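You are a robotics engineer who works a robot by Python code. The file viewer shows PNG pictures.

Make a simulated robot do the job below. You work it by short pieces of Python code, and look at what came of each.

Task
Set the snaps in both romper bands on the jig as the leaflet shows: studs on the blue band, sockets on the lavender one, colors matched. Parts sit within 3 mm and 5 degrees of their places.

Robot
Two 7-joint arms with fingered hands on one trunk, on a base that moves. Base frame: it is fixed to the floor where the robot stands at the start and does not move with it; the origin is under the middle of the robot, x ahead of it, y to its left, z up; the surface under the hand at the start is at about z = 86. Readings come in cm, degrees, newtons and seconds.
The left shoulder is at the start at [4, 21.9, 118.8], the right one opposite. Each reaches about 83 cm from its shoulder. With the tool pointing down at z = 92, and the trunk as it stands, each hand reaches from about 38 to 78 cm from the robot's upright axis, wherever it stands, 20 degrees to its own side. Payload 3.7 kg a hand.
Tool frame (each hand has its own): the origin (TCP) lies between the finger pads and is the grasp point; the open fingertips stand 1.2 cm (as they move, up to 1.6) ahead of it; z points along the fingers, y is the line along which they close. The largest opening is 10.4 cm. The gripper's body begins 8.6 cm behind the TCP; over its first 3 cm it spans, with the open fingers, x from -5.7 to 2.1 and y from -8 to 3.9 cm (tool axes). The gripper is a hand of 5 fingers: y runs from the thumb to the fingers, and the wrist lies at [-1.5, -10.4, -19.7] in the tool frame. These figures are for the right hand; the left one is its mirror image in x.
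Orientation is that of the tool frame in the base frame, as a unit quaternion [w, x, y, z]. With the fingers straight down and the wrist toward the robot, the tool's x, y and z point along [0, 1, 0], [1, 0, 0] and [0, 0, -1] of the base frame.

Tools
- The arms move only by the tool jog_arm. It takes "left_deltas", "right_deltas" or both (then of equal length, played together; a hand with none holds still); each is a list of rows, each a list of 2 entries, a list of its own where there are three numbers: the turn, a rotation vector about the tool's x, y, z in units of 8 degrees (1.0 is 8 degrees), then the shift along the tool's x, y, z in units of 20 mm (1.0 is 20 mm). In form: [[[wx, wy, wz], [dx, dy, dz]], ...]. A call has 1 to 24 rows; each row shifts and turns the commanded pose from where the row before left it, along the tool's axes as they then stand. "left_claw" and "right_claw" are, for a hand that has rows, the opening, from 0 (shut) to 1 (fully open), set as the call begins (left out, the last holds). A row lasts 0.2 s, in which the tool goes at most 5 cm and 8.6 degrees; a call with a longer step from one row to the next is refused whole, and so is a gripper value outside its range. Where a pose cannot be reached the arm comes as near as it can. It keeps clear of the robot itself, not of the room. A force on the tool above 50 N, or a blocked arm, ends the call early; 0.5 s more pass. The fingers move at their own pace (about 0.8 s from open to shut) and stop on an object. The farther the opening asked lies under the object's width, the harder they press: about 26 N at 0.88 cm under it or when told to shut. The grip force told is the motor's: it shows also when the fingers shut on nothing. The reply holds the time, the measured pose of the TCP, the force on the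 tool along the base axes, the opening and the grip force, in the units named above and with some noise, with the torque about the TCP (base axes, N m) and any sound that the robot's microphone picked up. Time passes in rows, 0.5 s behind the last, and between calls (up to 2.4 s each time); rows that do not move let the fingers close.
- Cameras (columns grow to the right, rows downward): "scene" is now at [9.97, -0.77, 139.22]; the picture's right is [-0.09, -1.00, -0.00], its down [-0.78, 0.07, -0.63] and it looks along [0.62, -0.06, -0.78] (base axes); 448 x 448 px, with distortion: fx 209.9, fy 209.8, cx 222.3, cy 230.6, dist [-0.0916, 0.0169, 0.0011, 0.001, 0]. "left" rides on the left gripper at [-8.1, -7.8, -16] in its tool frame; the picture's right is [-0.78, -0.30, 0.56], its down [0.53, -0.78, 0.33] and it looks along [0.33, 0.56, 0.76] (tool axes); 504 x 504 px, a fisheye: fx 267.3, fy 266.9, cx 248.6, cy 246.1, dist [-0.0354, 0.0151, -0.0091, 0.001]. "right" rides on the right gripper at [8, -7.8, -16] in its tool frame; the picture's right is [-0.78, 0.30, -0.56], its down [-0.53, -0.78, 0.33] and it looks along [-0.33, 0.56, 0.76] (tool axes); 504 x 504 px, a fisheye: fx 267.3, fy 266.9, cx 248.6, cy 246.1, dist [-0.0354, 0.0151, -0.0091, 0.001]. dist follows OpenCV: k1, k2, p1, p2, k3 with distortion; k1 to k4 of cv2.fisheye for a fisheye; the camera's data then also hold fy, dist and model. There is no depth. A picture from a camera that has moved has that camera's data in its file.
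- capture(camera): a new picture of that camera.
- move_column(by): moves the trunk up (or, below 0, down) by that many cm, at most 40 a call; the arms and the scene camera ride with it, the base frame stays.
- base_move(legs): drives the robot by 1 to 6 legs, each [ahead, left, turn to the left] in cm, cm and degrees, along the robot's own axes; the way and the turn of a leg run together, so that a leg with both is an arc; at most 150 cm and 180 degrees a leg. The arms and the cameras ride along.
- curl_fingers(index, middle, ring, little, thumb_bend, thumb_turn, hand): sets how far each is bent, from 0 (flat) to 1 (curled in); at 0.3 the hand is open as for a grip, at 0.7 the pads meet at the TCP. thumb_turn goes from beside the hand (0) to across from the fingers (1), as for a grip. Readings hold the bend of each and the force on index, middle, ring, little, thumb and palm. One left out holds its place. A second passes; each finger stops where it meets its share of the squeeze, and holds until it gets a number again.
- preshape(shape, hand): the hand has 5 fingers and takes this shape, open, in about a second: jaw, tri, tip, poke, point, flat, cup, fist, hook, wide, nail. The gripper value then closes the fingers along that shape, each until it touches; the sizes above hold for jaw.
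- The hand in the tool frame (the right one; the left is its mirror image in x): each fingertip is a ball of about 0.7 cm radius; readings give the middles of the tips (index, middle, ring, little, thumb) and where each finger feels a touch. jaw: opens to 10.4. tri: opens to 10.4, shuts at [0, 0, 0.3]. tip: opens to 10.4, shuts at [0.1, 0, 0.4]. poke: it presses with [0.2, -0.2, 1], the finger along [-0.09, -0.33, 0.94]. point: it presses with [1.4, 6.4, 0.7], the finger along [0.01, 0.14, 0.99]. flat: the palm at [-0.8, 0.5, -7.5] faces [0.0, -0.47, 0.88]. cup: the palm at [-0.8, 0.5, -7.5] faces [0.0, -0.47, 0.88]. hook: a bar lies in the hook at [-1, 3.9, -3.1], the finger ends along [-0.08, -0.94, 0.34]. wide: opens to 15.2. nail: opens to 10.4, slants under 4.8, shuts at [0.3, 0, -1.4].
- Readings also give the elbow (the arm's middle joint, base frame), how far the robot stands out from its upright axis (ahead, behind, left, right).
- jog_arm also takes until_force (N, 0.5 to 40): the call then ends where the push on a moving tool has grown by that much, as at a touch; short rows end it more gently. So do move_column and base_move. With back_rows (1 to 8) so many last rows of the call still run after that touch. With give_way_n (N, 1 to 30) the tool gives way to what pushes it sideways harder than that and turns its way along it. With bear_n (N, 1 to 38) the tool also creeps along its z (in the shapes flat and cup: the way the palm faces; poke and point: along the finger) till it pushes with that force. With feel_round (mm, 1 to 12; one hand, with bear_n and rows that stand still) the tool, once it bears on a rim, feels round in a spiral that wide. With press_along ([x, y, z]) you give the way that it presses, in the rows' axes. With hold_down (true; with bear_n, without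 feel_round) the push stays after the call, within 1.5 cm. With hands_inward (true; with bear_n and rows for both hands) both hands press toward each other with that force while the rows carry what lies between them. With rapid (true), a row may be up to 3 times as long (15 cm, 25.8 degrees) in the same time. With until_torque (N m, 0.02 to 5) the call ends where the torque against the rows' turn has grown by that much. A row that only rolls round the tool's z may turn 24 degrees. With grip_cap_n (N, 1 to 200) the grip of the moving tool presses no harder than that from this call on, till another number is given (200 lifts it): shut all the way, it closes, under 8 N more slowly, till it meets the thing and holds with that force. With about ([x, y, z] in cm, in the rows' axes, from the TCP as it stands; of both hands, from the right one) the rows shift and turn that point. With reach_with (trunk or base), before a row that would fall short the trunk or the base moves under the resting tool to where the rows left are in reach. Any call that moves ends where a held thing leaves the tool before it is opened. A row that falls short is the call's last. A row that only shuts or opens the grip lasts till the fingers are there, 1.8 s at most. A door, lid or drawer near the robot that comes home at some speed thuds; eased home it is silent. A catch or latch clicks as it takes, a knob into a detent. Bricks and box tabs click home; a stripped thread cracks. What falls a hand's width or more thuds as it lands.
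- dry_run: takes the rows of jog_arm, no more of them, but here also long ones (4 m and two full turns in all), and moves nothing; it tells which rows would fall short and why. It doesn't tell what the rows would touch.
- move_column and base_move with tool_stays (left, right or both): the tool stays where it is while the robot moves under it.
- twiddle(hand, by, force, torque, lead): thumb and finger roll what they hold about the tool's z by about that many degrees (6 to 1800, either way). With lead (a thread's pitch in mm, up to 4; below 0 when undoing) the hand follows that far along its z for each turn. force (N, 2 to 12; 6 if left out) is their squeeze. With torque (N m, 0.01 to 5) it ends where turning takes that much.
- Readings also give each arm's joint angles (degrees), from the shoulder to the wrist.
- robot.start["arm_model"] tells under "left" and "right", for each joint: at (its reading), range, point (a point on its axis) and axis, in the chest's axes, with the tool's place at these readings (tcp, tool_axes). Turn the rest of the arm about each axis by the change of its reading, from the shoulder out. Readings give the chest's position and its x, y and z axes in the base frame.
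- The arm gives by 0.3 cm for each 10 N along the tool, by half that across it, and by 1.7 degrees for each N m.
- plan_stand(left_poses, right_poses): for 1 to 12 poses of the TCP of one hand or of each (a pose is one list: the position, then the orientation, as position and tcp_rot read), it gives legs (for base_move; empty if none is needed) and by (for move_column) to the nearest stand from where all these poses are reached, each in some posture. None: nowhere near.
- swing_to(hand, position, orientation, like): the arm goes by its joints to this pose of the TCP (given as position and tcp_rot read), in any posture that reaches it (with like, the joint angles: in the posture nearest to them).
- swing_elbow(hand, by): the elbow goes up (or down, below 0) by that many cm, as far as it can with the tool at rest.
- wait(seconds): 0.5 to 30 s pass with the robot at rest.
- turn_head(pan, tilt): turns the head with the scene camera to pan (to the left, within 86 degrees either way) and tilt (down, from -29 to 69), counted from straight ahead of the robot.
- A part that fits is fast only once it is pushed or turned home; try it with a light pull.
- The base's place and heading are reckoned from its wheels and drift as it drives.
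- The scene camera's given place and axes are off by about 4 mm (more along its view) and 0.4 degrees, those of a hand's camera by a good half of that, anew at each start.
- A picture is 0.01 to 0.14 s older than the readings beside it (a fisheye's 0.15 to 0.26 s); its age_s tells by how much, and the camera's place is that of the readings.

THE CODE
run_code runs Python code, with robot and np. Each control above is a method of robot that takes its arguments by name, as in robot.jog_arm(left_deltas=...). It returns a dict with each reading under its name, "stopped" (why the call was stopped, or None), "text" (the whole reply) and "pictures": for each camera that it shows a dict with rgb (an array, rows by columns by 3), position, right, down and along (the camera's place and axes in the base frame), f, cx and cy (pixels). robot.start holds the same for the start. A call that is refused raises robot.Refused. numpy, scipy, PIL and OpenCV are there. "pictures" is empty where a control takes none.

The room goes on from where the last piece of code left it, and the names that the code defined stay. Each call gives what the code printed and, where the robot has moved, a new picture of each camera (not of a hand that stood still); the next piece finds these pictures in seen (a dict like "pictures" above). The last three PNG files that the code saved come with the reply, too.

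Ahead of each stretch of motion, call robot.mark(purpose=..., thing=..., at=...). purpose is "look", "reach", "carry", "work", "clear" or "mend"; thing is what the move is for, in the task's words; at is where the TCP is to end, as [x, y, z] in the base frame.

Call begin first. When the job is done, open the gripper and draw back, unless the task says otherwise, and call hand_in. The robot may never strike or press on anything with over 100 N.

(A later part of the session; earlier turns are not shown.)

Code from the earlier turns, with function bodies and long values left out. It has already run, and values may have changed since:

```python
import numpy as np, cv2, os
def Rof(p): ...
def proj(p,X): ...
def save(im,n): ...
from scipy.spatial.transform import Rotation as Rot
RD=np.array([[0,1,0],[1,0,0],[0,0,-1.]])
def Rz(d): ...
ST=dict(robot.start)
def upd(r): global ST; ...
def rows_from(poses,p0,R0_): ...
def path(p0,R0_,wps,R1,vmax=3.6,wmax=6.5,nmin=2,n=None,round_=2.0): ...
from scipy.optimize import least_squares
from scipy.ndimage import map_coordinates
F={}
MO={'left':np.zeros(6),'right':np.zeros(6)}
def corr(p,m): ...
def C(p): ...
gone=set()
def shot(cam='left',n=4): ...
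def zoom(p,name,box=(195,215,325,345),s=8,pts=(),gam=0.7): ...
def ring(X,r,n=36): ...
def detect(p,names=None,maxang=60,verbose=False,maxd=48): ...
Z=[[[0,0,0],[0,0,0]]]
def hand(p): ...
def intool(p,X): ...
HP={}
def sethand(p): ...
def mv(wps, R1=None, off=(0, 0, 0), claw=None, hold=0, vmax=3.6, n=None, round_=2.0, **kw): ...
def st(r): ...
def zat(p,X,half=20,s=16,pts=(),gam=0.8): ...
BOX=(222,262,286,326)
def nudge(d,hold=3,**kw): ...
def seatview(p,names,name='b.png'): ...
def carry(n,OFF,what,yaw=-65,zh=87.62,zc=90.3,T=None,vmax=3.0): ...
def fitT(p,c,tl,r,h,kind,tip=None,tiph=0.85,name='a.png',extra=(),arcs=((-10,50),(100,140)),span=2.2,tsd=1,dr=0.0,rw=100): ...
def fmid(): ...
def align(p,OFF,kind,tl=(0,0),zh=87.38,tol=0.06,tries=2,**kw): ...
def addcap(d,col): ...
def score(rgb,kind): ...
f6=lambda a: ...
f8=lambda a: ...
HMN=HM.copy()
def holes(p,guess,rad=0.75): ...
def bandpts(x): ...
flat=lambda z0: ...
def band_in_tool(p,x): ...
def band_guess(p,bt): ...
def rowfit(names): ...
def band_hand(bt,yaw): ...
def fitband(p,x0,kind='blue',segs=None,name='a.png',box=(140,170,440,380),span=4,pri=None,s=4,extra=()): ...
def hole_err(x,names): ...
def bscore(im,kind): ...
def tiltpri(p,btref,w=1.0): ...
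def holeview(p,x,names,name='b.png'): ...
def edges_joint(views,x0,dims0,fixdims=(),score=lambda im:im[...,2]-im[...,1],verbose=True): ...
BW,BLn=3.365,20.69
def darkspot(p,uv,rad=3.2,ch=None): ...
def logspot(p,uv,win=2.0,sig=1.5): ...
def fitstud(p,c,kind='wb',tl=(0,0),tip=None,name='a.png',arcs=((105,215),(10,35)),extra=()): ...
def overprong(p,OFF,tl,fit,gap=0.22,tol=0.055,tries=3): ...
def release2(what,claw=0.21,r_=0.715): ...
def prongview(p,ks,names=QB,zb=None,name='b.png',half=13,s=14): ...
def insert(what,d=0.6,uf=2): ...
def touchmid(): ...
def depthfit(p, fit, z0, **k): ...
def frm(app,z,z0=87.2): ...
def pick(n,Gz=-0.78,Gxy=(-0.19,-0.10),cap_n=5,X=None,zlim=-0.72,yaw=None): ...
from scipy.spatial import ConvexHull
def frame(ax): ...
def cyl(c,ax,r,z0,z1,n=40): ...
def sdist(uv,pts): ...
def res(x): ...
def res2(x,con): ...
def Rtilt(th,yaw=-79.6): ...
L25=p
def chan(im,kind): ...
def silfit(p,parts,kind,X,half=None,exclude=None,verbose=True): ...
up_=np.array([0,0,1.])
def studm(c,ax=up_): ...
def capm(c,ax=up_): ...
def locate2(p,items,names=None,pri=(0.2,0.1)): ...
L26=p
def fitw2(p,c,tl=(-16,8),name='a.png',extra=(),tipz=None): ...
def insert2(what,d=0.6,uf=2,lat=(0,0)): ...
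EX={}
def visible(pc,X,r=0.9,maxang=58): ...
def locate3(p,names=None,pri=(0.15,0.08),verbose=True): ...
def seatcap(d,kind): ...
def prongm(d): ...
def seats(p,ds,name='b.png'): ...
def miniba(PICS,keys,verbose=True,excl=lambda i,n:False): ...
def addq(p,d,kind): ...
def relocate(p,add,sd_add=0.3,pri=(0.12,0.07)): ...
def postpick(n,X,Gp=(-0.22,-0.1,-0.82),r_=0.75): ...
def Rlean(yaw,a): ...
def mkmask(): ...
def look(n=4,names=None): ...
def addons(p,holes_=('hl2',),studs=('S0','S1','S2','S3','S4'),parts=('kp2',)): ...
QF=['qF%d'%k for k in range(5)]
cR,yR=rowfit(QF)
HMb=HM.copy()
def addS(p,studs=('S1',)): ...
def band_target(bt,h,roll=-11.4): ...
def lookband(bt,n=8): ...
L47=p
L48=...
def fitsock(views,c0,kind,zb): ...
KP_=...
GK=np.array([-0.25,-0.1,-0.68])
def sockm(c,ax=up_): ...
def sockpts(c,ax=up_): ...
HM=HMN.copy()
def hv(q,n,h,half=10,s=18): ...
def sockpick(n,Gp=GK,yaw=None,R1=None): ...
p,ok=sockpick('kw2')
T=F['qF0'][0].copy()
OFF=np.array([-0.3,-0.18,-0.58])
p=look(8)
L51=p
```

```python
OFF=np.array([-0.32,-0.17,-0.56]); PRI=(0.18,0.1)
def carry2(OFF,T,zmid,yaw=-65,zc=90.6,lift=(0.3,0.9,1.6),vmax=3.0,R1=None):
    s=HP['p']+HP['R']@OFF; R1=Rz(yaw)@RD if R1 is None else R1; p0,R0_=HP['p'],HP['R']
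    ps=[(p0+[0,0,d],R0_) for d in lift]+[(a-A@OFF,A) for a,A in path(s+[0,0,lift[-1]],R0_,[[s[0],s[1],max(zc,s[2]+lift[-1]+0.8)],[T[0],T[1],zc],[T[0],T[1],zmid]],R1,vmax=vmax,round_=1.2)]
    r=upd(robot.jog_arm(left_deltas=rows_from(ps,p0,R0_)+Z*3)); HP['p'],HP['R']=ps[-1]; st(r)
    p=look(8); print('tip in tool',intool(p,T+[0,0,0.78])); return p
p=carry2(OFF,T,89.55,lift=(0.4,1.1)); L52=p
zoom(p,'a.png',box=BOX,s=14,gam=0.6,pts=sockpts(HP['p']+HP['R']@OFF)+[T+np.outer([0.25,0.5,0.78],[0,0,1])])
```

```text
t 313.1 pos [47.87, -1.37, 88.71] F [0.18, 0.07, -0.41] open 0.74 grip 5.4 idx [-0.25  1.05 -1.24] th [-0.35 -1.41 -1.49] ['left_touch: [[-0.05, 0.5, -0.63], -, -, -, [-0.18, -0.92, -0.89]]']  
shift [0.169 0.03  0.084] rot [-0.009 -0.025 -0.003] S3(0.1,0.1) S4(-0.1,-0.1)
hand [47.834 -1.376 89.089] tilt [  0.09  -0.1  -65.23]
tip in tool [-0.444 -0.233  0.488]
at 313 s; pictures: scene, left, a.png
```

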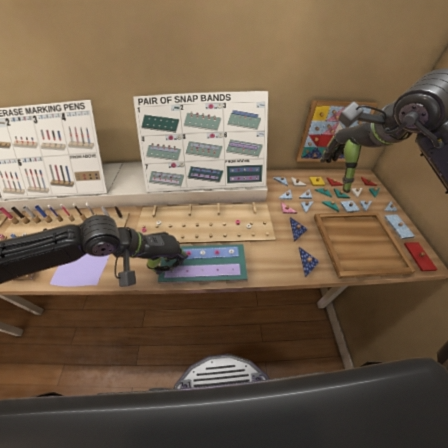

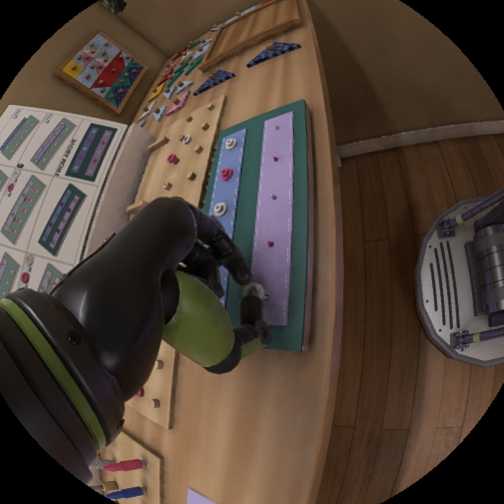

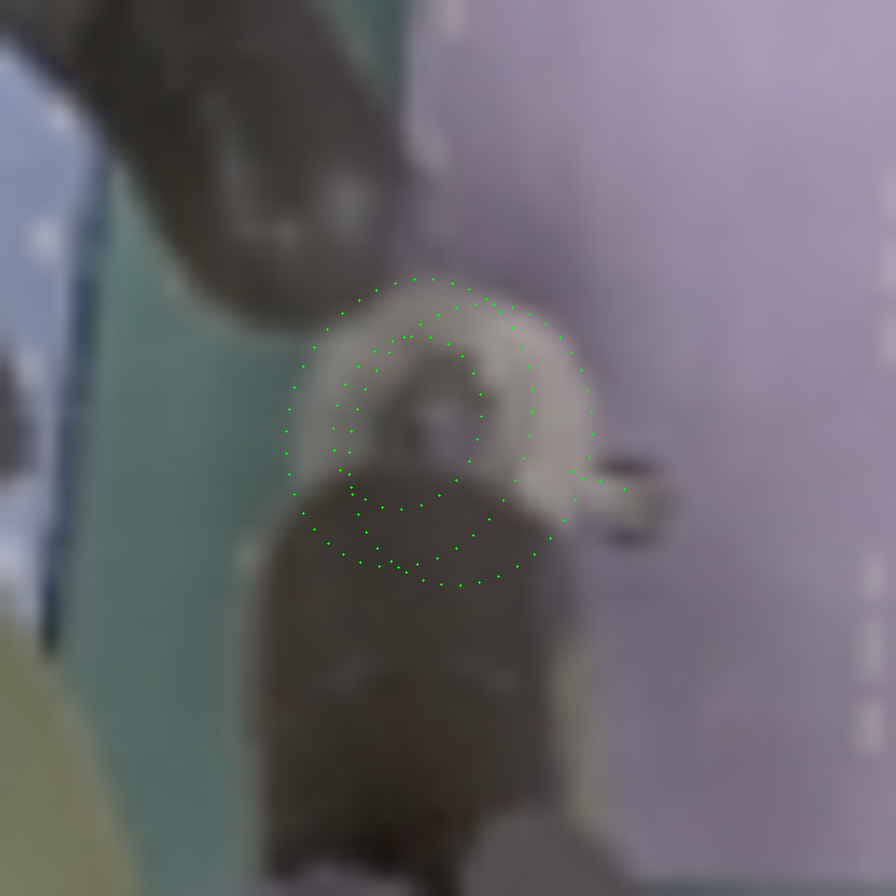

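```python
def stretch(p,box=(236,274,272,310),s=24,pts=(),col=True):
    x0,y0,x1,y1=box; g=p['f32'][y0:y1,x0:x1]; lo,hi=np.percentile(g,8),np.percentile(g,99.5)
    big=cv2.resize(np.clip((g-lo)/(hi-lo),0,1).astype(np.float32)**0.85*255,None,fx=s,fy=s,interpolation=cv2.INTER_CUBIC).clip(0,255).astype(np.uint8)
    for X in pts:
        for uv in proj(C(p),X): cv2.circle(big,tuple(int(round(v)) for v in (uv-[x0,y0]+0.5)*s-0.5),1,(0,255,0),-1)
    return big
p2=shot(n=16); p2['dp']=p['dp']; print(ST['left_touch'])
def inh(p,c): P_,R_=hand(p); return P_+R_@c
save(np.hstack([stretch(q,s=20,pts=sockpts(inh(q,OFF))) for q in (L51,p2)]),'a.png')
```

```text
[[-0.05, 0.5, -0.63], None, None, None, [-0.18, -0.92, -0.89]]
at 313 s; pictures: a.png
```

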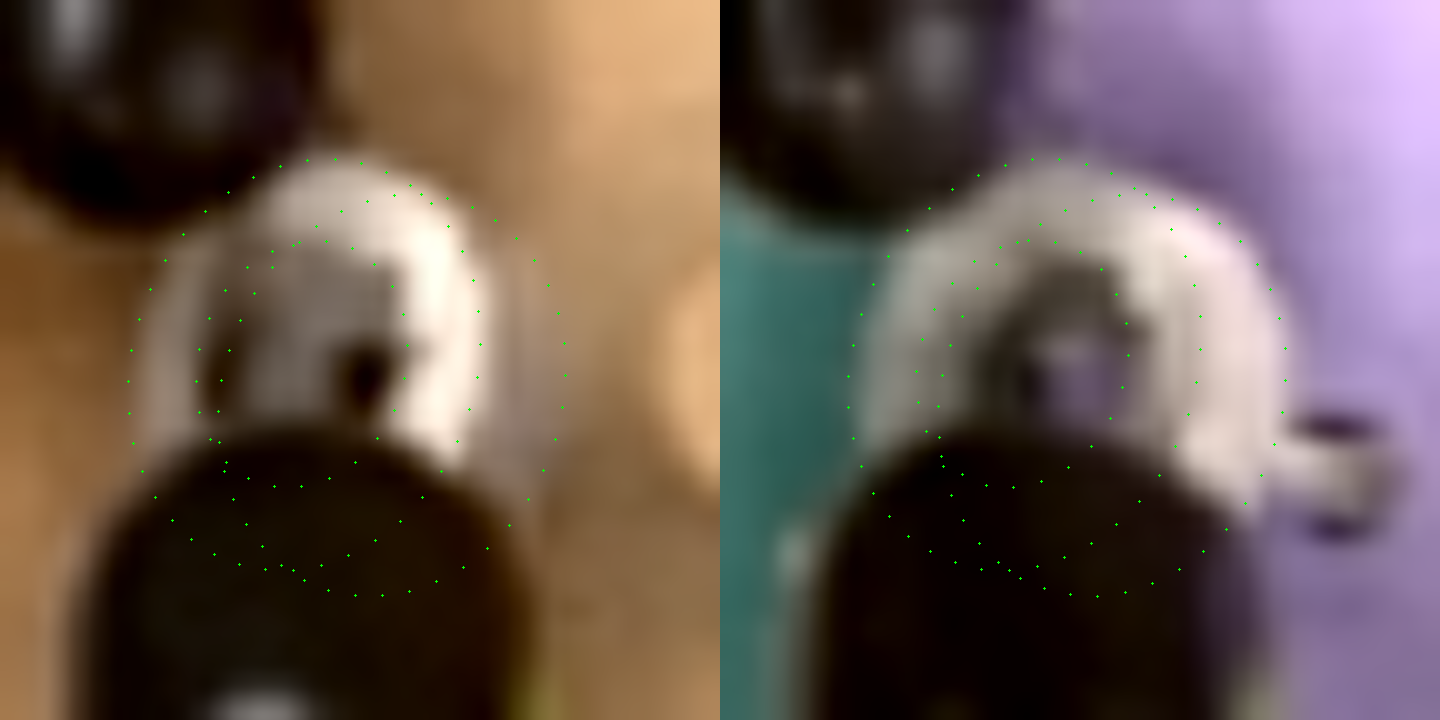

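```python
def bandedge(z,q,step=0.5):
    c,A=bandpts(z); w,l,th=z[6]/2,z[7]/2,z[8]; P=[];N=[]
    t=np.arange(-10,10.01,step); P+=[[w,y,0] for y in t]+[[-w,y,0] for y in t]; N+=[[1,0,0]]*len(t)+[[-1,0,0]]*len(t)
    t=np.linspace(-1.3,1.3,14); P+=[[y,-l,0] for y in t]+[[y,l,0] for y in t]; N+=[[0,-1,0]]*len(t)+[[0,1,0]]*len(t)
    P=np.array(P);N=np.array(N,float); cam=(q['position']-c)@A
    P[:,2]-=th*(((cam-P)*N).sum(1)>0)
    X=c+P@A.T; uv=proj(q,X); t=proj(q,X+0.02*np.cross(N,[0,0,1])@A.T)-uv; t/=np.linalg.norm(t,axis=1,keepdims=True)
    nn=np.stack([t[:,1],-t[:,0]],1); nn*=np.sign(((proj(q,X+0.02*N@A.T)-uv)*nn).sum(1))[:,None]
    return uv,nn
def findedge(p,q,z,M=None):
    M=cv2.dilate((HM if M is None else M).astype(np.uint8),np.ones((7,7)))>0
    uv,nn=bandedge(z,q); ui=np.round(uv).astype(int); ok=(ui.min(1)>5)&(ui.max(1)<498)&(np.hypot(*(uv-251.5).T)<268); ui=ui.clip(0,503); ok&=~M[ui[:,1],ui[:,0]]
    S=p['f32'][...,2]*0.5+p['f32'][...,0]*0.5-p['f32'][...,1]
    tt=np.linspace(-3,3,41); pts=uv[:,None,:]+nn[:,None,:]*tt[None,:,None]
    g=-np.gradient(map_coordinates(S,[pts[...,1].clip(0,503),pts[...,0].clip(0,503)],order=3),axis=1); gm=g.max(1,keepdims=True); w=np.clip(g-0.5*gm,0,None)
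    if ok.any(): ok&=gm[:,0]>0.35*np.median(gm[ok])
    return uv+nn*((w*tt).sum(1)/np.maximum(w.sum(1),1e-9))[:,None],ok
def rob(e): return np.sign(e)*np.sqrt(4*np.log1p(e*e/4))
def gather(p):
    X=[];U_=[];sd=[];ns=[]
    o=detect(C(p))
    for n in o: X.append(F[n][0]); U_.append(o[n]); sd.append(0.25); ns.append(n)
    for n,(c,md,kind) in EX.items():
        if visible(C(p),c):
            u,x=silfit(p,md(c),kind,c)
            if np.hypot(*x[:2])<5 and abs(x[4])<0.8: X.append(c); U_.append(u); sd.append(0.25); ns.append(n)
    return ns,np.array(X).reshape(-1,3),np.array(U_).reshape(-1,2),np.array(sd)
def bandba(views,z0):
    z=np.array(z0,float); m=MO['left']; N=len(views); dp=np.array([v['dp'] for v,M in views])
    global HM
    H0=HM; Gs=[]
    for v,M in views: HM=M; Gs.append(gather(v))
    HM=H0
    for it in range(3):
        Es=[findedge(v,corr(v,m+dp[i]),z,M) for i,(v,M) in enumerate(views)]
        def rs(x):
            d=x[9:].reshape(N,6); r=[(d/np.array([.18]*3+[.12]*3)).ravel(),[(x[2]-88.06)/0.05,x[3]/0.1,x[4]/0.5,(x[8]-0.2)/0.05]]
            for i,(v,M) in enumerate(views):
                q=corr(v,m+d[i]); ns,X,U_,sd=Gs[i]
                if len(ns): r.append(rob(((proj(q,X)-U_)/sd[:,None]).ravel()))
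                uv,nn=bandedge(x[:9],q); E,ok=Es[i]; r.append(rob(((E-uv)*nn).sum(1)[ok]/0.3)*0.45)
            return np.concatenate(r)
        f=least_squares(rs,np.r_[z,dp.ravel()],x_scale=0.1,max_nfev=10); z=f.x[:9]; dp=f.x[9:].reshape(N,6)
    for i,(v,M) in enumerate(views):
        v['dp']=dp[i]; uv,nn=bandedge(z,C(v)); E,ok=Es[i]; print(Gs[i][0],ok.sum(),np.round(np.median(np.abs(((E-uv)*nn).sum(1)[ok])),2))
    print(z); return z
HMopen=HMN.copy().astype(np.uint8); cv2.fillPoly(HMopen,[np.array([(185,192),(222,205),(252,226),(250,248),(232,258),(205,250)],np.int32),np.array([(200,300),(250,330),(300,355),(300,392),(240,392),(190,360)],np.int32)],1); HMopen=HMopen>0
HM47=HMb.copy().astype(np.uint8); cv2.fillPoly(HM47,[np.array([(230,300),(285,295),(285,340),(230,356),(170,340)],np.int32),np.array([(220,230),(258,235),(258,265),(220,265)],np.int32)],1); HM47=HM47>0
p2['cam']='left'; p2['dp']=p['dp'].copy(); L52=p=p2
LB=bandba([(L47,HM47),(L48,HMopen),(L52,HMN)],np.r_[cR[:2],88.06,0,0,-2.6,BW,BLn,0.2])
sethand(p); print(HP['p'],'tip in tool',intool(p,T+[0,0,0.78]))
def pv(p,k,half=9,s=18): 
    X=F[QF[k]][0]; return zat(p,X+[0,0,0.4],half,s,pts=[X+np.outer([0.24,0.5,0.78],[0,0,1]),ring(X+[0,0,0.24],0.22,16)],gam=0.8)
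save(np.vstack([np.hstack([pv(L52,k) for k in range(5)]),np.hstack([pv(L48,0),pv(L48,1),pv(L47,2),pv(L47,3),pv(L47,4)])]),'a.png')
```

```text
['S3', 'S4'] 49 0.05
['S0', 'S1', 'S2', 'S3', 'S4'] 62 0.05
['S3', 'S4'] 87 0.09
[46.944 -9.656 88.031  0.03   0.234 -2.364  3.403 20.733  0.183]
[47.832 -1.385 89.083] tip in tool [-0.438 -0.241  0.482]
at 313 s; pictures: a.png
```

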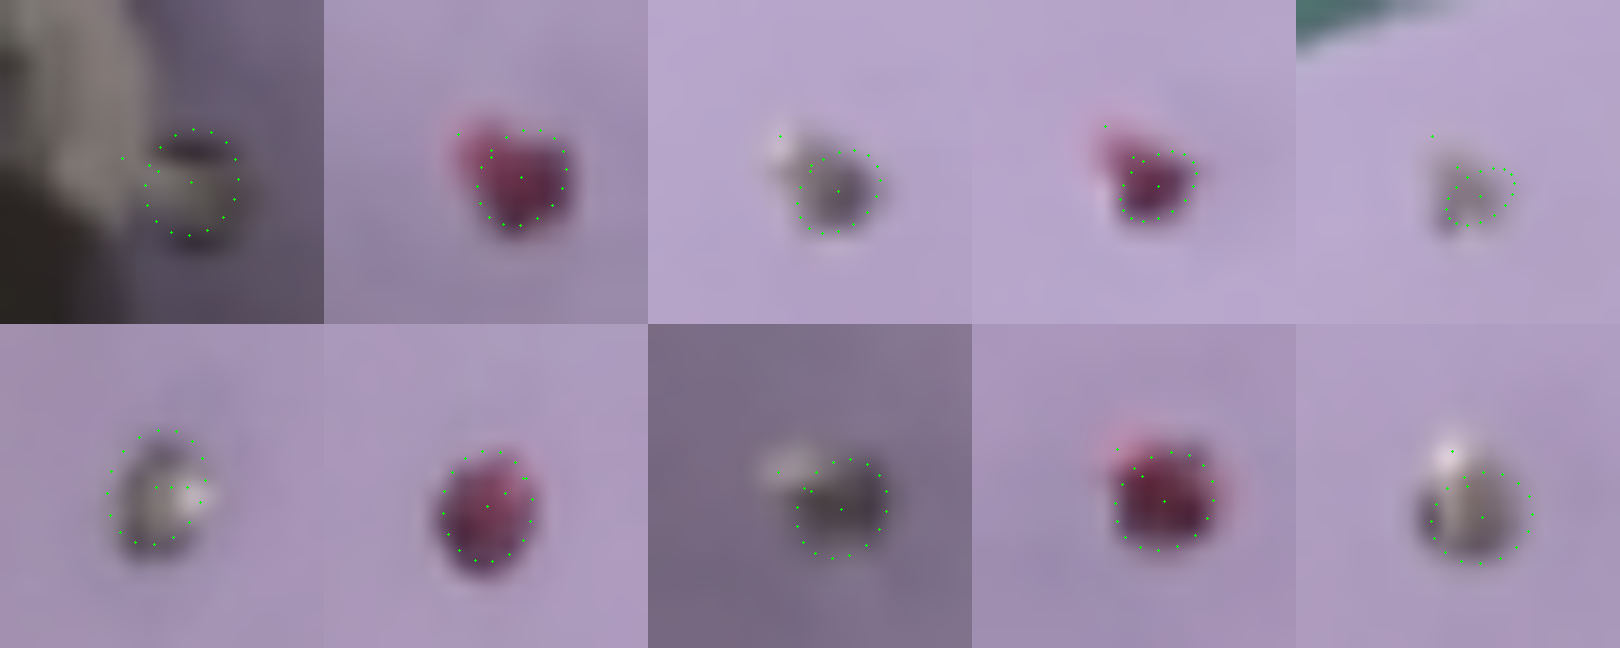

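```python
F['qF0'][0][:2]+=[-0.025,0.05]; T=F['qF0'][0].copy()
def locate4(p,pri=None,verbose=True,band=True):
    pri=pri or PRI; p['dp']=np.zeros(6); m=MO['left']
    for it in range(3):
        if it<2: ns,X,U_,sd=gather(p)
        E,ok=findedge(p,C(p),LB); ok&=band
        def rs(d):
            q=corr(p,m+d); r=[d[:3]/pri[0],d[3:]/pri[1]]
            if len(ns): r.append(rob(((proj(q,X)-U_)/sd[:,None]).ravel()))
            if it>0 or len(ns)<2:
                uv,nn=bandedge(LB,q); r.append(rob(((E-uv)*nn).sum(1)[ok]/0.3)*0.45)
            return np.concatenate(r)
        f=least_squares(rs,p['dp'],x_scale=0.1); p['dp']=f.x
    uv,nn=bandedge(LB,C(p))
    if verbose: print('shift',f.x[:3]@Rof(p),'rot',f.x[3:],' '.join('%s(%.1f,%.1f)'%(n,*e) for n,e in zip(ns,U_-proj(C(p),X))) if ns else '','edges',ok.sum(),np.round(np.median(np.abs(((E-uv)*nn).sum(1)[ok])),2) if ok.any() else '')
def look(n=4,names=None):
    p=shot(n=n); locate4(p); p['o']={}; sethand(p); print('hand',HP['p'],'tilt',np.round(Rot.from_matrix(HP['R']@RD.T).as_rotvec(degrees=True),2)); return p
def fitk(p,c,tl=(0,0),name='a.png',extra=(),arcs=((150,200),(250,375))):
    P_,R_=hand(p); pc=C(p); c=np.array(c,float); im=p['f32']; A=Rot.from_rotvec([tl[0],tl[1],0],degrees=True).as_matrix(); ax=-(R_@A[:,2])
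    def sil(c):
        uv=proj(pc,cyl(P_+R_@c,ax,0.715,-0.275,0.275,60)); h=ConvexHull(uv); cen=uv.mean(0); a=np.arange(0,360,6); d=np.c_[np.cos(np.radians(a)),np.sin(np.radians(a))]
        den=d@h.equations[:,:2].T; t=np.where(den>1e-6,-(h.equations[:,:2]@cen+h.equations[:,2])/np.maximum(den,1e-6),1e9); k=t.argmin(1)
        return cen+d*t.min(1)[:,None],h.equations[k,:2],a
    for it in range(4):
        uv,nn,a=sil(c); m=np.zeros(len(a),bool)
        for lo,hi in arcs: m|=((a-lo)%360<=hi-lo)
        tt=np.linspace(-2.2,2.2,45); pts=uv[:,None,:]+nn[:,None,:]*tt[None,:,None]
        col=np.stack([map_coordinates(np.log(im[...,k]+8),[pts[...,1],pts[...,0]],order=3) for k in range(3)],-1)
        dv=col[:,:6].mean(1)-col[:,-6:].mean(1); L=np.linalg.norm(dv,axis=1); s=(col*dv[:,None,:]).sum(-1)/L[:,None]
        g=-np.gradient(s,axis=1); gm=g.max(1,keepdims=True); w=np.clip(g-0.55*gm,0,None); E=uv+nn*((w*tt).sum(1)/np.maximum(w.sum(1),1e-9))[:,None]
        W=np.clip(L/np.median(L[m]),0,1)*m
        def rs(x):
            u2,n2,_=sil(c+[x[0],x[1],0]); return W*(((E-u2)*n2).sum(1)-x[2])
        f=least_squares(lambda x:np.r_[rs(x),x[2]*3],np.zeros(3),loss='soft_l1',f_scale=0.3,diff_step=None,x_scale=[0.05,0.05,0.5]); c[:2]+=f.x[:2]
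    print('held',np.round(c,3),'grow',round(f.x[2],2),'res',round(float(np.median(np.abs(f.fun[:-1][m]))),2),'finger mid',fmid(),touchmid())
    if name:
        box=(236,274,276,314); s=22; Xc=P_+R_@c; big=stretch(p,box,s,pts=sockpts(Xc,ax)+[cyl(Xc,ax,0.17,-0.15,-0.15,10)]+list(extra))
        for u in E[m]: cv2.circle(big,tuple(int(round(x)) for x in (u-box[:2]+0.5)*s-0.5),2,(255,0,0),-1)
        save(big,name)
    return c
def prongpts(T): return [T+np.outer([0.24,0.5,0.78],[0,0,1]),ring(T+[0,0,0.22],0.22,12)]
locate4(p); sethand(p)
OFF=fitk(p,[-0.35,-0.15,-0.56],extra=prongpts(T)); print('err',intool(p,T+[0,0,0.78])-OFF-[0,0,0.275])
```

```text
shift [0.168 0.021 0.078] rot [-0.011 -0.027 -0.029] S3(0.1,0.0) S4(-0.1,-0.1) edges 87 0.09
held [-0.342 -0.184 -0.56 ] grow -0.07 res 0.11 finger mid [-0.3   -0.18  -1.365] [-0.115 -0.21  -0.76 ]
err [-0.098 -0.112  0.767]
at 313 s; pictures: a.png
```

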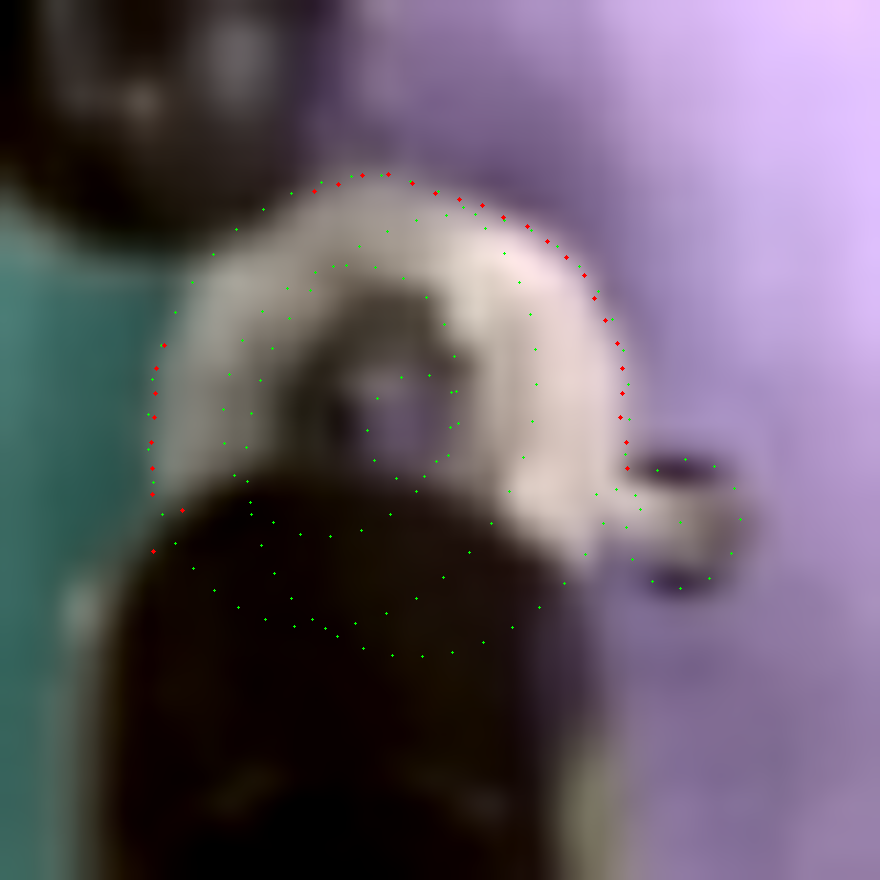

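```python
def overk(p,OFF,T,gap=0.14,tol=0.065,tries=3,tl=(0,0)):
    B=np.array([0,0,0.275]); e=intool(p,T+[0,0,0.78])-OFF-B
    for k in range(tries):
        dz=e[2]-gap
        if np.hypot(*e[:2])<tol and dz<0.15: break
        d=np.array([e[0],e[1],dz if abs(dz)>0.07 else 0])
        rows=[[[0,0,0],[float(v)/2*f for v in d]] for f in ((0.6,0.4) if np.linalg.norm(d)>0.25 else (1,))]
        r=upd(robot.jog_arm(left_deltas=rows+Z*3)); st(r)
        p=look(8); OFF=fitk(p,OFF,tl,extra=prongpts(T)); e=intool(p,T+[0,0,0.78])-OFF-B; print('err',e)
    return p,OFF,np.hypot(*e[:2])<tol
p,OFF,ok=overk(p,OFF,T); print(ok)
```

```text
t 314.2 pos [47.6, -1.35, 88.16] F [0.04, 0.0, -0.13] open 0.75 grip 2.5 idx [-0.25  1.05 -1.24] th [-0.2  -1.42 -1.48] ['left_touch: [[-0.1, 0.47, -0.69], -, -, -, [-0.34, -0.99, -0.82]]']  
shift [ 0.032  0.061 -0.028] rot [-0.013  0.001  0.007] S3(0.1,0.0) S4(-0.0,-0.1) edges 83 0.06
hand [47.708 -1.324 88.443] tilt [  0.03  -0.04 -65.2 ]
held [-0.336 -0.212 -0.56 ] grow -0.02 res 0.14 finger mid [-0.225 -0.185 -1.36 ] [-0.22  -0.26  -0.755]
err [-0.015  0.024  0.128]
True
at 314 s; pictures: scene, left, a.png
```

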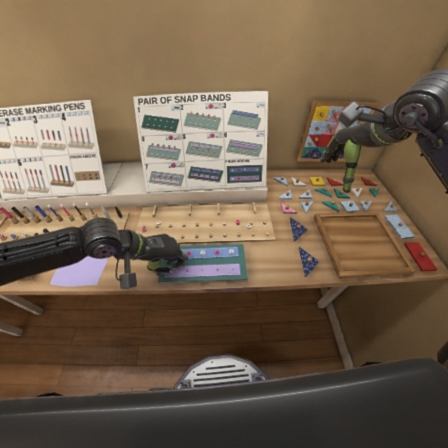

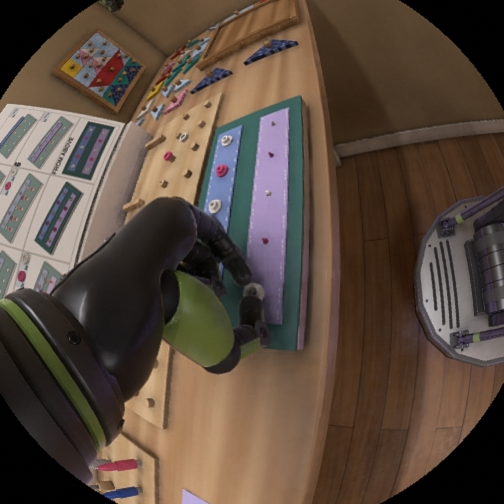

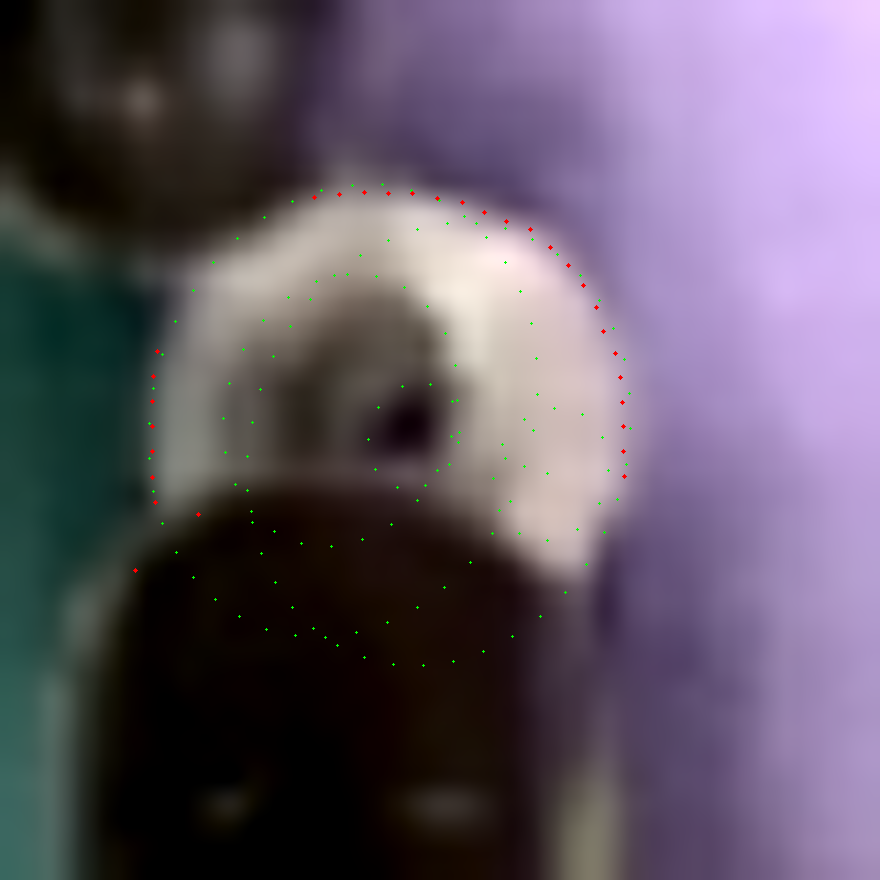

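```python
def release3(what,claw=0.21):
    robot.mark(purpose='clear',thing=what,at=[float(x) for x in HP['p']+[0,0,2.5]])
    r=upd(robot.jog_arm(left_deltas=Z*2,left_claw=claw)); st(r)
    p=look(8); save(stretch(p,(232,270,276,314),20,pts=sockpts(np.r_[T[:2],88.36])),'a.png'); return p
sn=insert2('white socket',0.8,uf=3); print(sn)
if sn: p=release3('white socket')
else:
    p=look(8); OFF2=fitk(p,OFF,extra=prongpts(T)); print(intool(p,T+[0,0,0.78])-OFF2-[0,0,0.275])
```

```text
t 315.7 pos [47.62, -1.35, 87.52] F [0.1, -0.3, 0.3] open 0.75 grip 3.2 idx [-0.25  1.05 -1.24] th [-0.2  -1.42 -1.48] ['left_touch: [[-0.18, 0.53, -0.65], -, -, -, [-0.29, -0.88, -0.81]]', 'heard: snap'] STOP stopped in row 5 (left hand): the force on the tool changed by as much as was asked; the commanded pose now lies on the row's line, as far along as the tool got
True
t 317.2 pos [47.62, -1.35, 87.5] F [-0.03, 0.18, 0.18] open 2.11 grip 0.2 idx [-0.15  1.81 -1.25] th [-0.19 -1.92 -1.43] []  
shift [ 0.165 -0.01  -0.043] rot [-0.012  0.004  0.034] S3(0.1,0.1) S4(-0.0,-0.1) edges 82 0.05
hand [47.613 -1.312 87.879] tilt [  0.05  -0.04 -65.2 ]
at 317 s; pictures: scene, left, a.png
```

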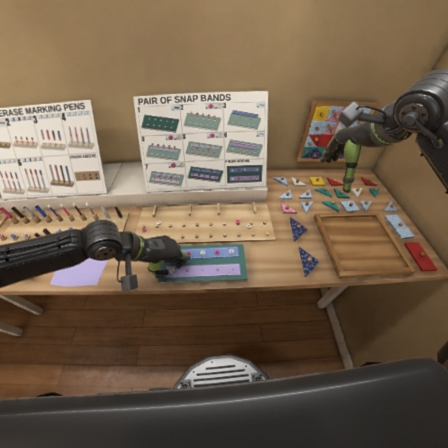

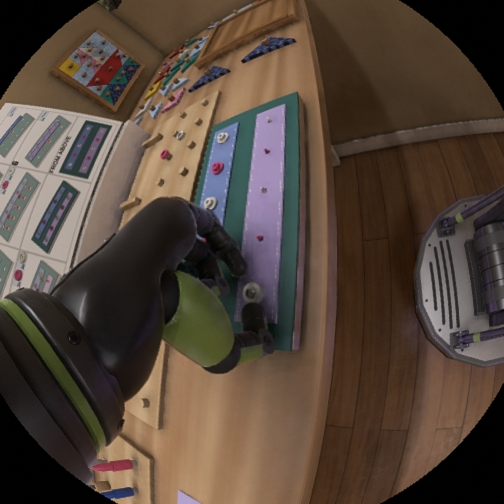

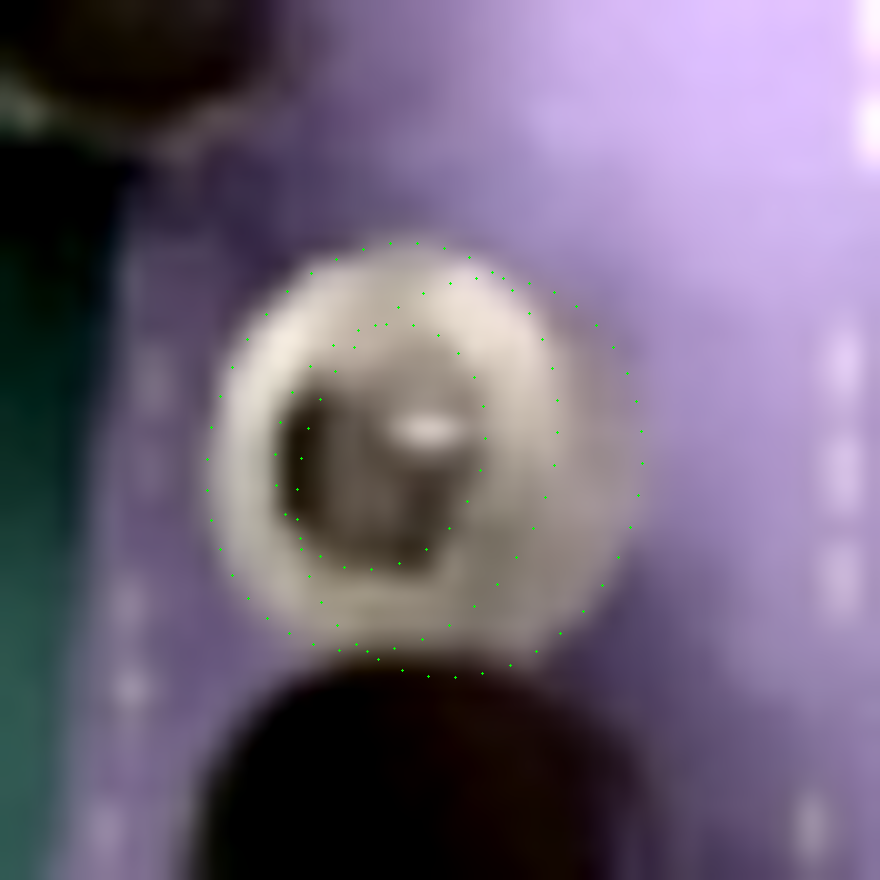

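```python
GK=np.array([-0.25,-0.1,-0.78])
def approach2(n,R1,what,claw=0.215,up=1.6,zc=90.6):
    X=KP_[n]; s=HP['p']+HP['R']@GK
    robot.mark(purpose='reach',thing=what,at=[float(x) for x in X-R1@GK])
    p0,R0_=HP['p'],HP['R']
    ps=[(p0+[0,0,0.5],R0_)]+[(a-A@GK,A) for a,A in path(s+[0,0,0.5],R0_,[[s[0],s[1],max(zc,s[2]+2)],[X[0],X[1],zc],X+[0,0,up]],R1,round_=1.2)]
    rows=rows_from(ps,p0,R0_); t=robot.dry_run(left_deltas=rows+[[[0,0,0],[0,0,up/2]]])['text']
    if 'every row is in reach' not in t: print(t); return None
    r=upd(robot.jog_arm(left_deltas=rows+Z*2,left_claw=claw)); HP['p'],HP['R']=ps[-1]; st(r)
    p=look(6); print('part in tool',intool(p,X)); save(zat(p,X,half=32,s=12,pts=sockpts(X)),'a.png'); return p
p=approach2('kp1',Rz(-80)@RD,'pink socket'); L53=p
K0=np.r_[F['qF0'][0][:2],88.36]; save(zat(p,K0,half=14,s=20,pts=sockpts(K0)),'b.png')
```

```text
t 319.7 pos [63.95, 9.17, 87.81] F [0.02, 0.01, -0.3] open 2.11 grip 0.1 idx [-0.15  1.81 -1.25] th [-0.19 -1.92 -1.43] []  
shift [0.073 0.011 0.029] rot [ 0.011 -0.053  0.031] S0(0.2,0.4) S1(-0.0,0.2) S2(-0.0,-0.0) edges 110 0.07
hand [63.991  9.252 88.097] tilt [ -0.18  -0.33 -79.77]
part in tool [-0.208  0.011  0.837]
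at 320 s; pictures: scene, left, a.png, b.png
```

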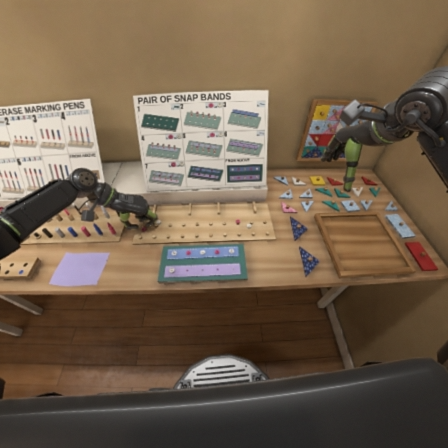

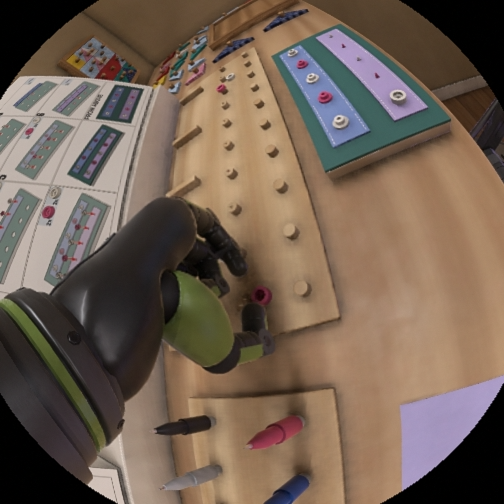

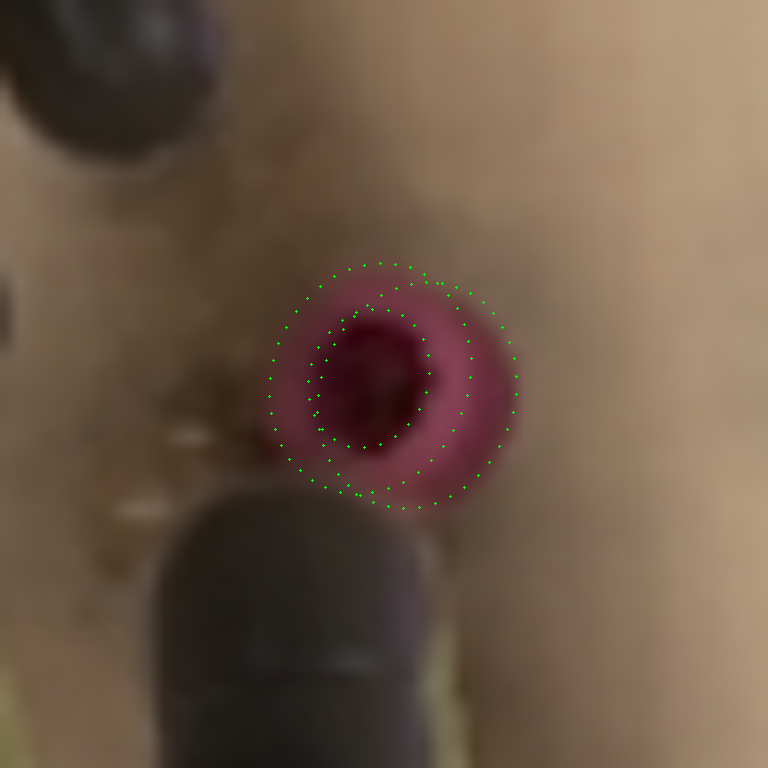

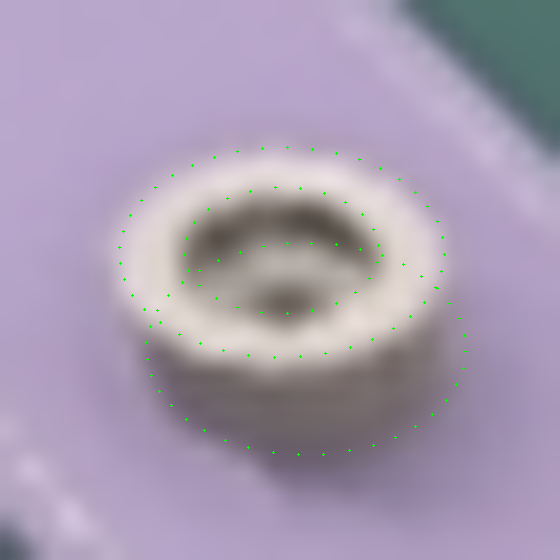

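```python
KP_['kp1'][:2]+=[-0.02,0.03]
p,ok=sockpick('kp1',Gp=GK); print(ok)
if ok:
    zk=intool(p,KP_['kp1'])[2]; OFF=fitk(p,[-0.3,fmid()[1],zk],name=None)
    T=F['qF1'][0].copy(); robot.mark(purpose='carry',thing='pink socket',at=[float(v) for v in T+[0,0,0.5]-(Rz(-65)@RD)@OFF])
    p=carry2(OFF,T,89.5); L54=p
    OFF=fitk(p,OFF,extra=prongpts(T)); print('err',intool(p,T+[0,0,0.78])-OFF-[0,0,0.275])
```

```text
t 321.2 pos [63.95, 9.16, 86.47] F [1.2, 0.8, 1.4] open 2.2 grip 0.0 idx [-0.28  1.78 -1.4 ] th [-0.19 -1.92 -1.43] ['left_touch: [[0.15, 3.61, -1.4], -, -, -, -]'] STOP stopped in row 5 (left hand): the force on the tool changed by as much as was asked; the commanded pose now lies on the row's line, as far along as the tool got
shift [-0.046 -0.14  -0.038] rot [ 0.013 -0.027  0.109] S0(0.3,0.5) S1(-0.0,0.2) S2(-0.1,0.0) edges 110 0.06
hand [64.045  9.131 86.816] tilt [ -0.27  -0.43 -79.69]
before closing [-0.253 -0.143 -0.445]
NOT CLOSED
False
at 321 s; pictures: scene, left, b.png
```

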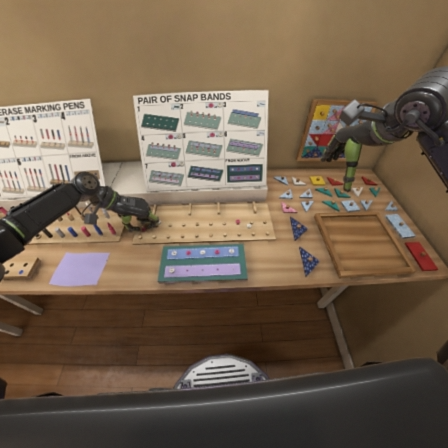

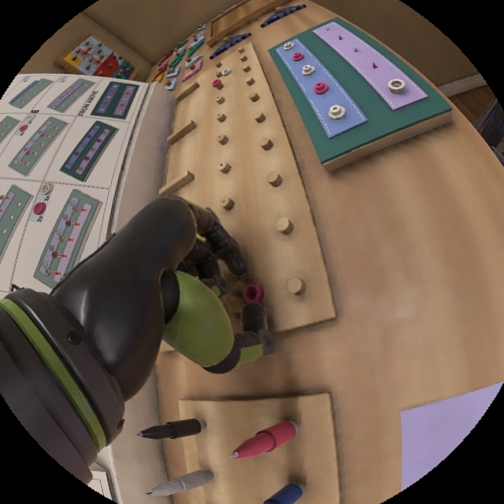

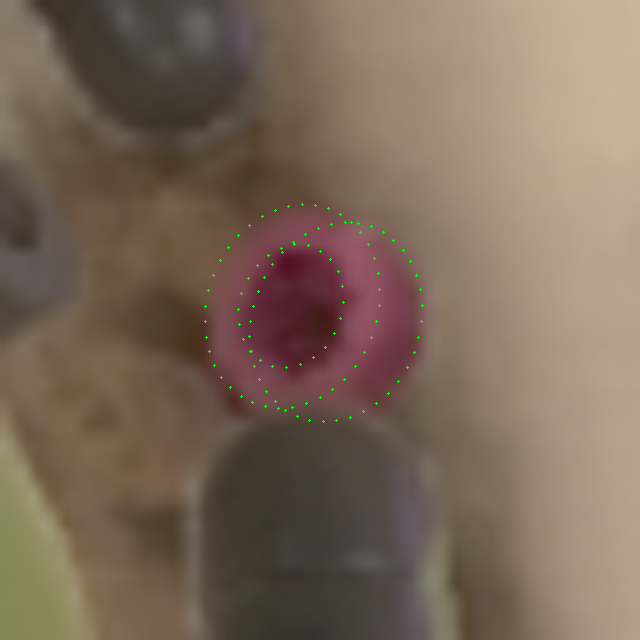

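```python
robot.mark(purpose='mend',thing='pink socket',at=[float(v) for v in KP_['kp1']-(Rz(-94)@RD)@GK])
def sockpick(n,Gp=GK,R1=None,via=0.6):
    X=KP_[n]
    if R1 is not None and via<0.6:
        mv([X+[0,0,via]],R1,Gp,n=3); mv([X],R1,Gp,n=2,hold=3,until_force=2)
    else: mv([X+[0,0,via],X],R1,Gp,n=4,round_=0.3,hold=3,until_force=2)
    p=look(6); e=intool(p,X); print('before closing',e); zoom(p,'b.png',box=BOX,s=10,gam=0.6,pts=sockpts(X))
    if abs(e[2]-Gp[2])>0.13 or abs(e[0]-Gp[0])>0.16 or abs(e[1]-Gp[1])>0.25:
        print('NOT CLOSED'); return p,False
    r=upd(robot.jog_arm(left_deltas=Z*5,left_claw=0.0,grip_cap_n=5)); st(r)
    if r['left_finger_force']<3.7:
        r=upd(robot.jog_arm(left_deltas=Z*3)); st(r)
    gone.add(n); p=look(6); print('part was at',intool(p,X)); zoom(p,'c.png',box=BOX,s=10,gam=0.6,pts=sockpts(X))
    return p,(r['left_finger_force']>3.5 and 0.6<r['left_opening']<1.6)
p,ok=sockpick('kp1',Gp=GK,R1=Rz(-94)@RD,via=0.5); print(ok)
if ok:
    zk=intool(p,KP_['kp1'])[2]; OFF=fitk(p,[-0.3,fmid()[1],zk],name=None)
    T=F['qF1'][0].copy(); robot.mark(purpose='carry',thing='pink socket',at=[float(v) for v in T+[0,0,0.5]-(Rz(-65)@RD)@OFF])
    p=carry2(OFF,T,89.5); L54=p
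    OFF=fitk(p,OFF,extra=prongpts(T)); print('err',intool(p,T+[0,0,0.78])-OFF-[0,0,0.275])
```

```text
t 322.2 pos [63.88, 9.17, 86.65] F [-0.4, -0.4, 1.0] open 2.2 grip 0.0 idx [-0.25  1.91 -1.42] th [-0.19 -1.92 -1.43] []  
t 323.5 pos [64.03, 9.3, 86.16] F [0.23, 0.06, 0.45] open 2.22 grip 0.1 idx [-0.25  1.91 -1.42] th [-0.19 -1.92 -1.43] ['left_touch: [[-0.64, 1.53, -0.62], -, -, -, -]']  
shift [ 0.05  -0.157  0.104] rot [ 0.04  -0.057  0.063] S0(0.3,0.4) S1(0.0,0.2) S2(-0.1,-0.0) edges 110 0.06
hand [63.937  9.164 86.49 ] tilt [  0.07   0.1  -94.12]
before closing [-0.171 -0.055 -0.77 ]
t 325.4 pos [63.98, 9.22, 86.23] F [0.13, -0.2, 1.04] open 0.86 grip 5.3 idx [-0.3   1.12 -1.27] th [-0.28 -1.44 -1.52] ['left_touch: [[-0.23, 0.58, -0.98], -, -, -, [-0.48, -0.79, -1.12]]']  
shift [ 0.064 -0.086  0.116] rot [ 0.029 -0.058  0.044] S0(0.4,0.4) S1(-0.0,0.2) S2(-0.1,-0.0) edges 110 0.05
hand [63.953  9.218 86.552] tilt [  0.08   0.1  -94.12]
part was at [-0.184 -0.001 -0.708]
True
held [-0.245 -0.123 -0.708] grow -0.05 res 0.33 finger mid [-0.29  -0.16  -1.395] [-0.355 -0.105 -1.05 ]
t 329.1 pos [47.55, -5.65, 88.46] F [0.04, 0.12, -0.13] open 0.86 grip 5.0 idx [-0.3   1.05 -1.38] th [-0.28 -1.44 -1.52] ['left_touch: [[-0.2, 0.51, -0.78], -, -, -, [-0.34, -0.89, -0.77]]']  
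shift [ 0.206  0.038 -0.003] rot [-0.014 -0.003  0.005] S4(-0.0,-0.1) edges 89 0.07
hand [47.562 -5.65  88.739] tilt [  0.07   0.19 -64.79]
tip in tool [-0.332 -0.312  0.14 ]
held [-0.337 -0.182 -0.708] grow -0.02 res 0.19 finger mid [-0.29  -0.195 -1.45 ] [-0.27  -0.19  -0.775]
err [ 0.005 -0.13   0.573]
at 329 s; pictures: scene, left, b.png, c.png, a.png
```

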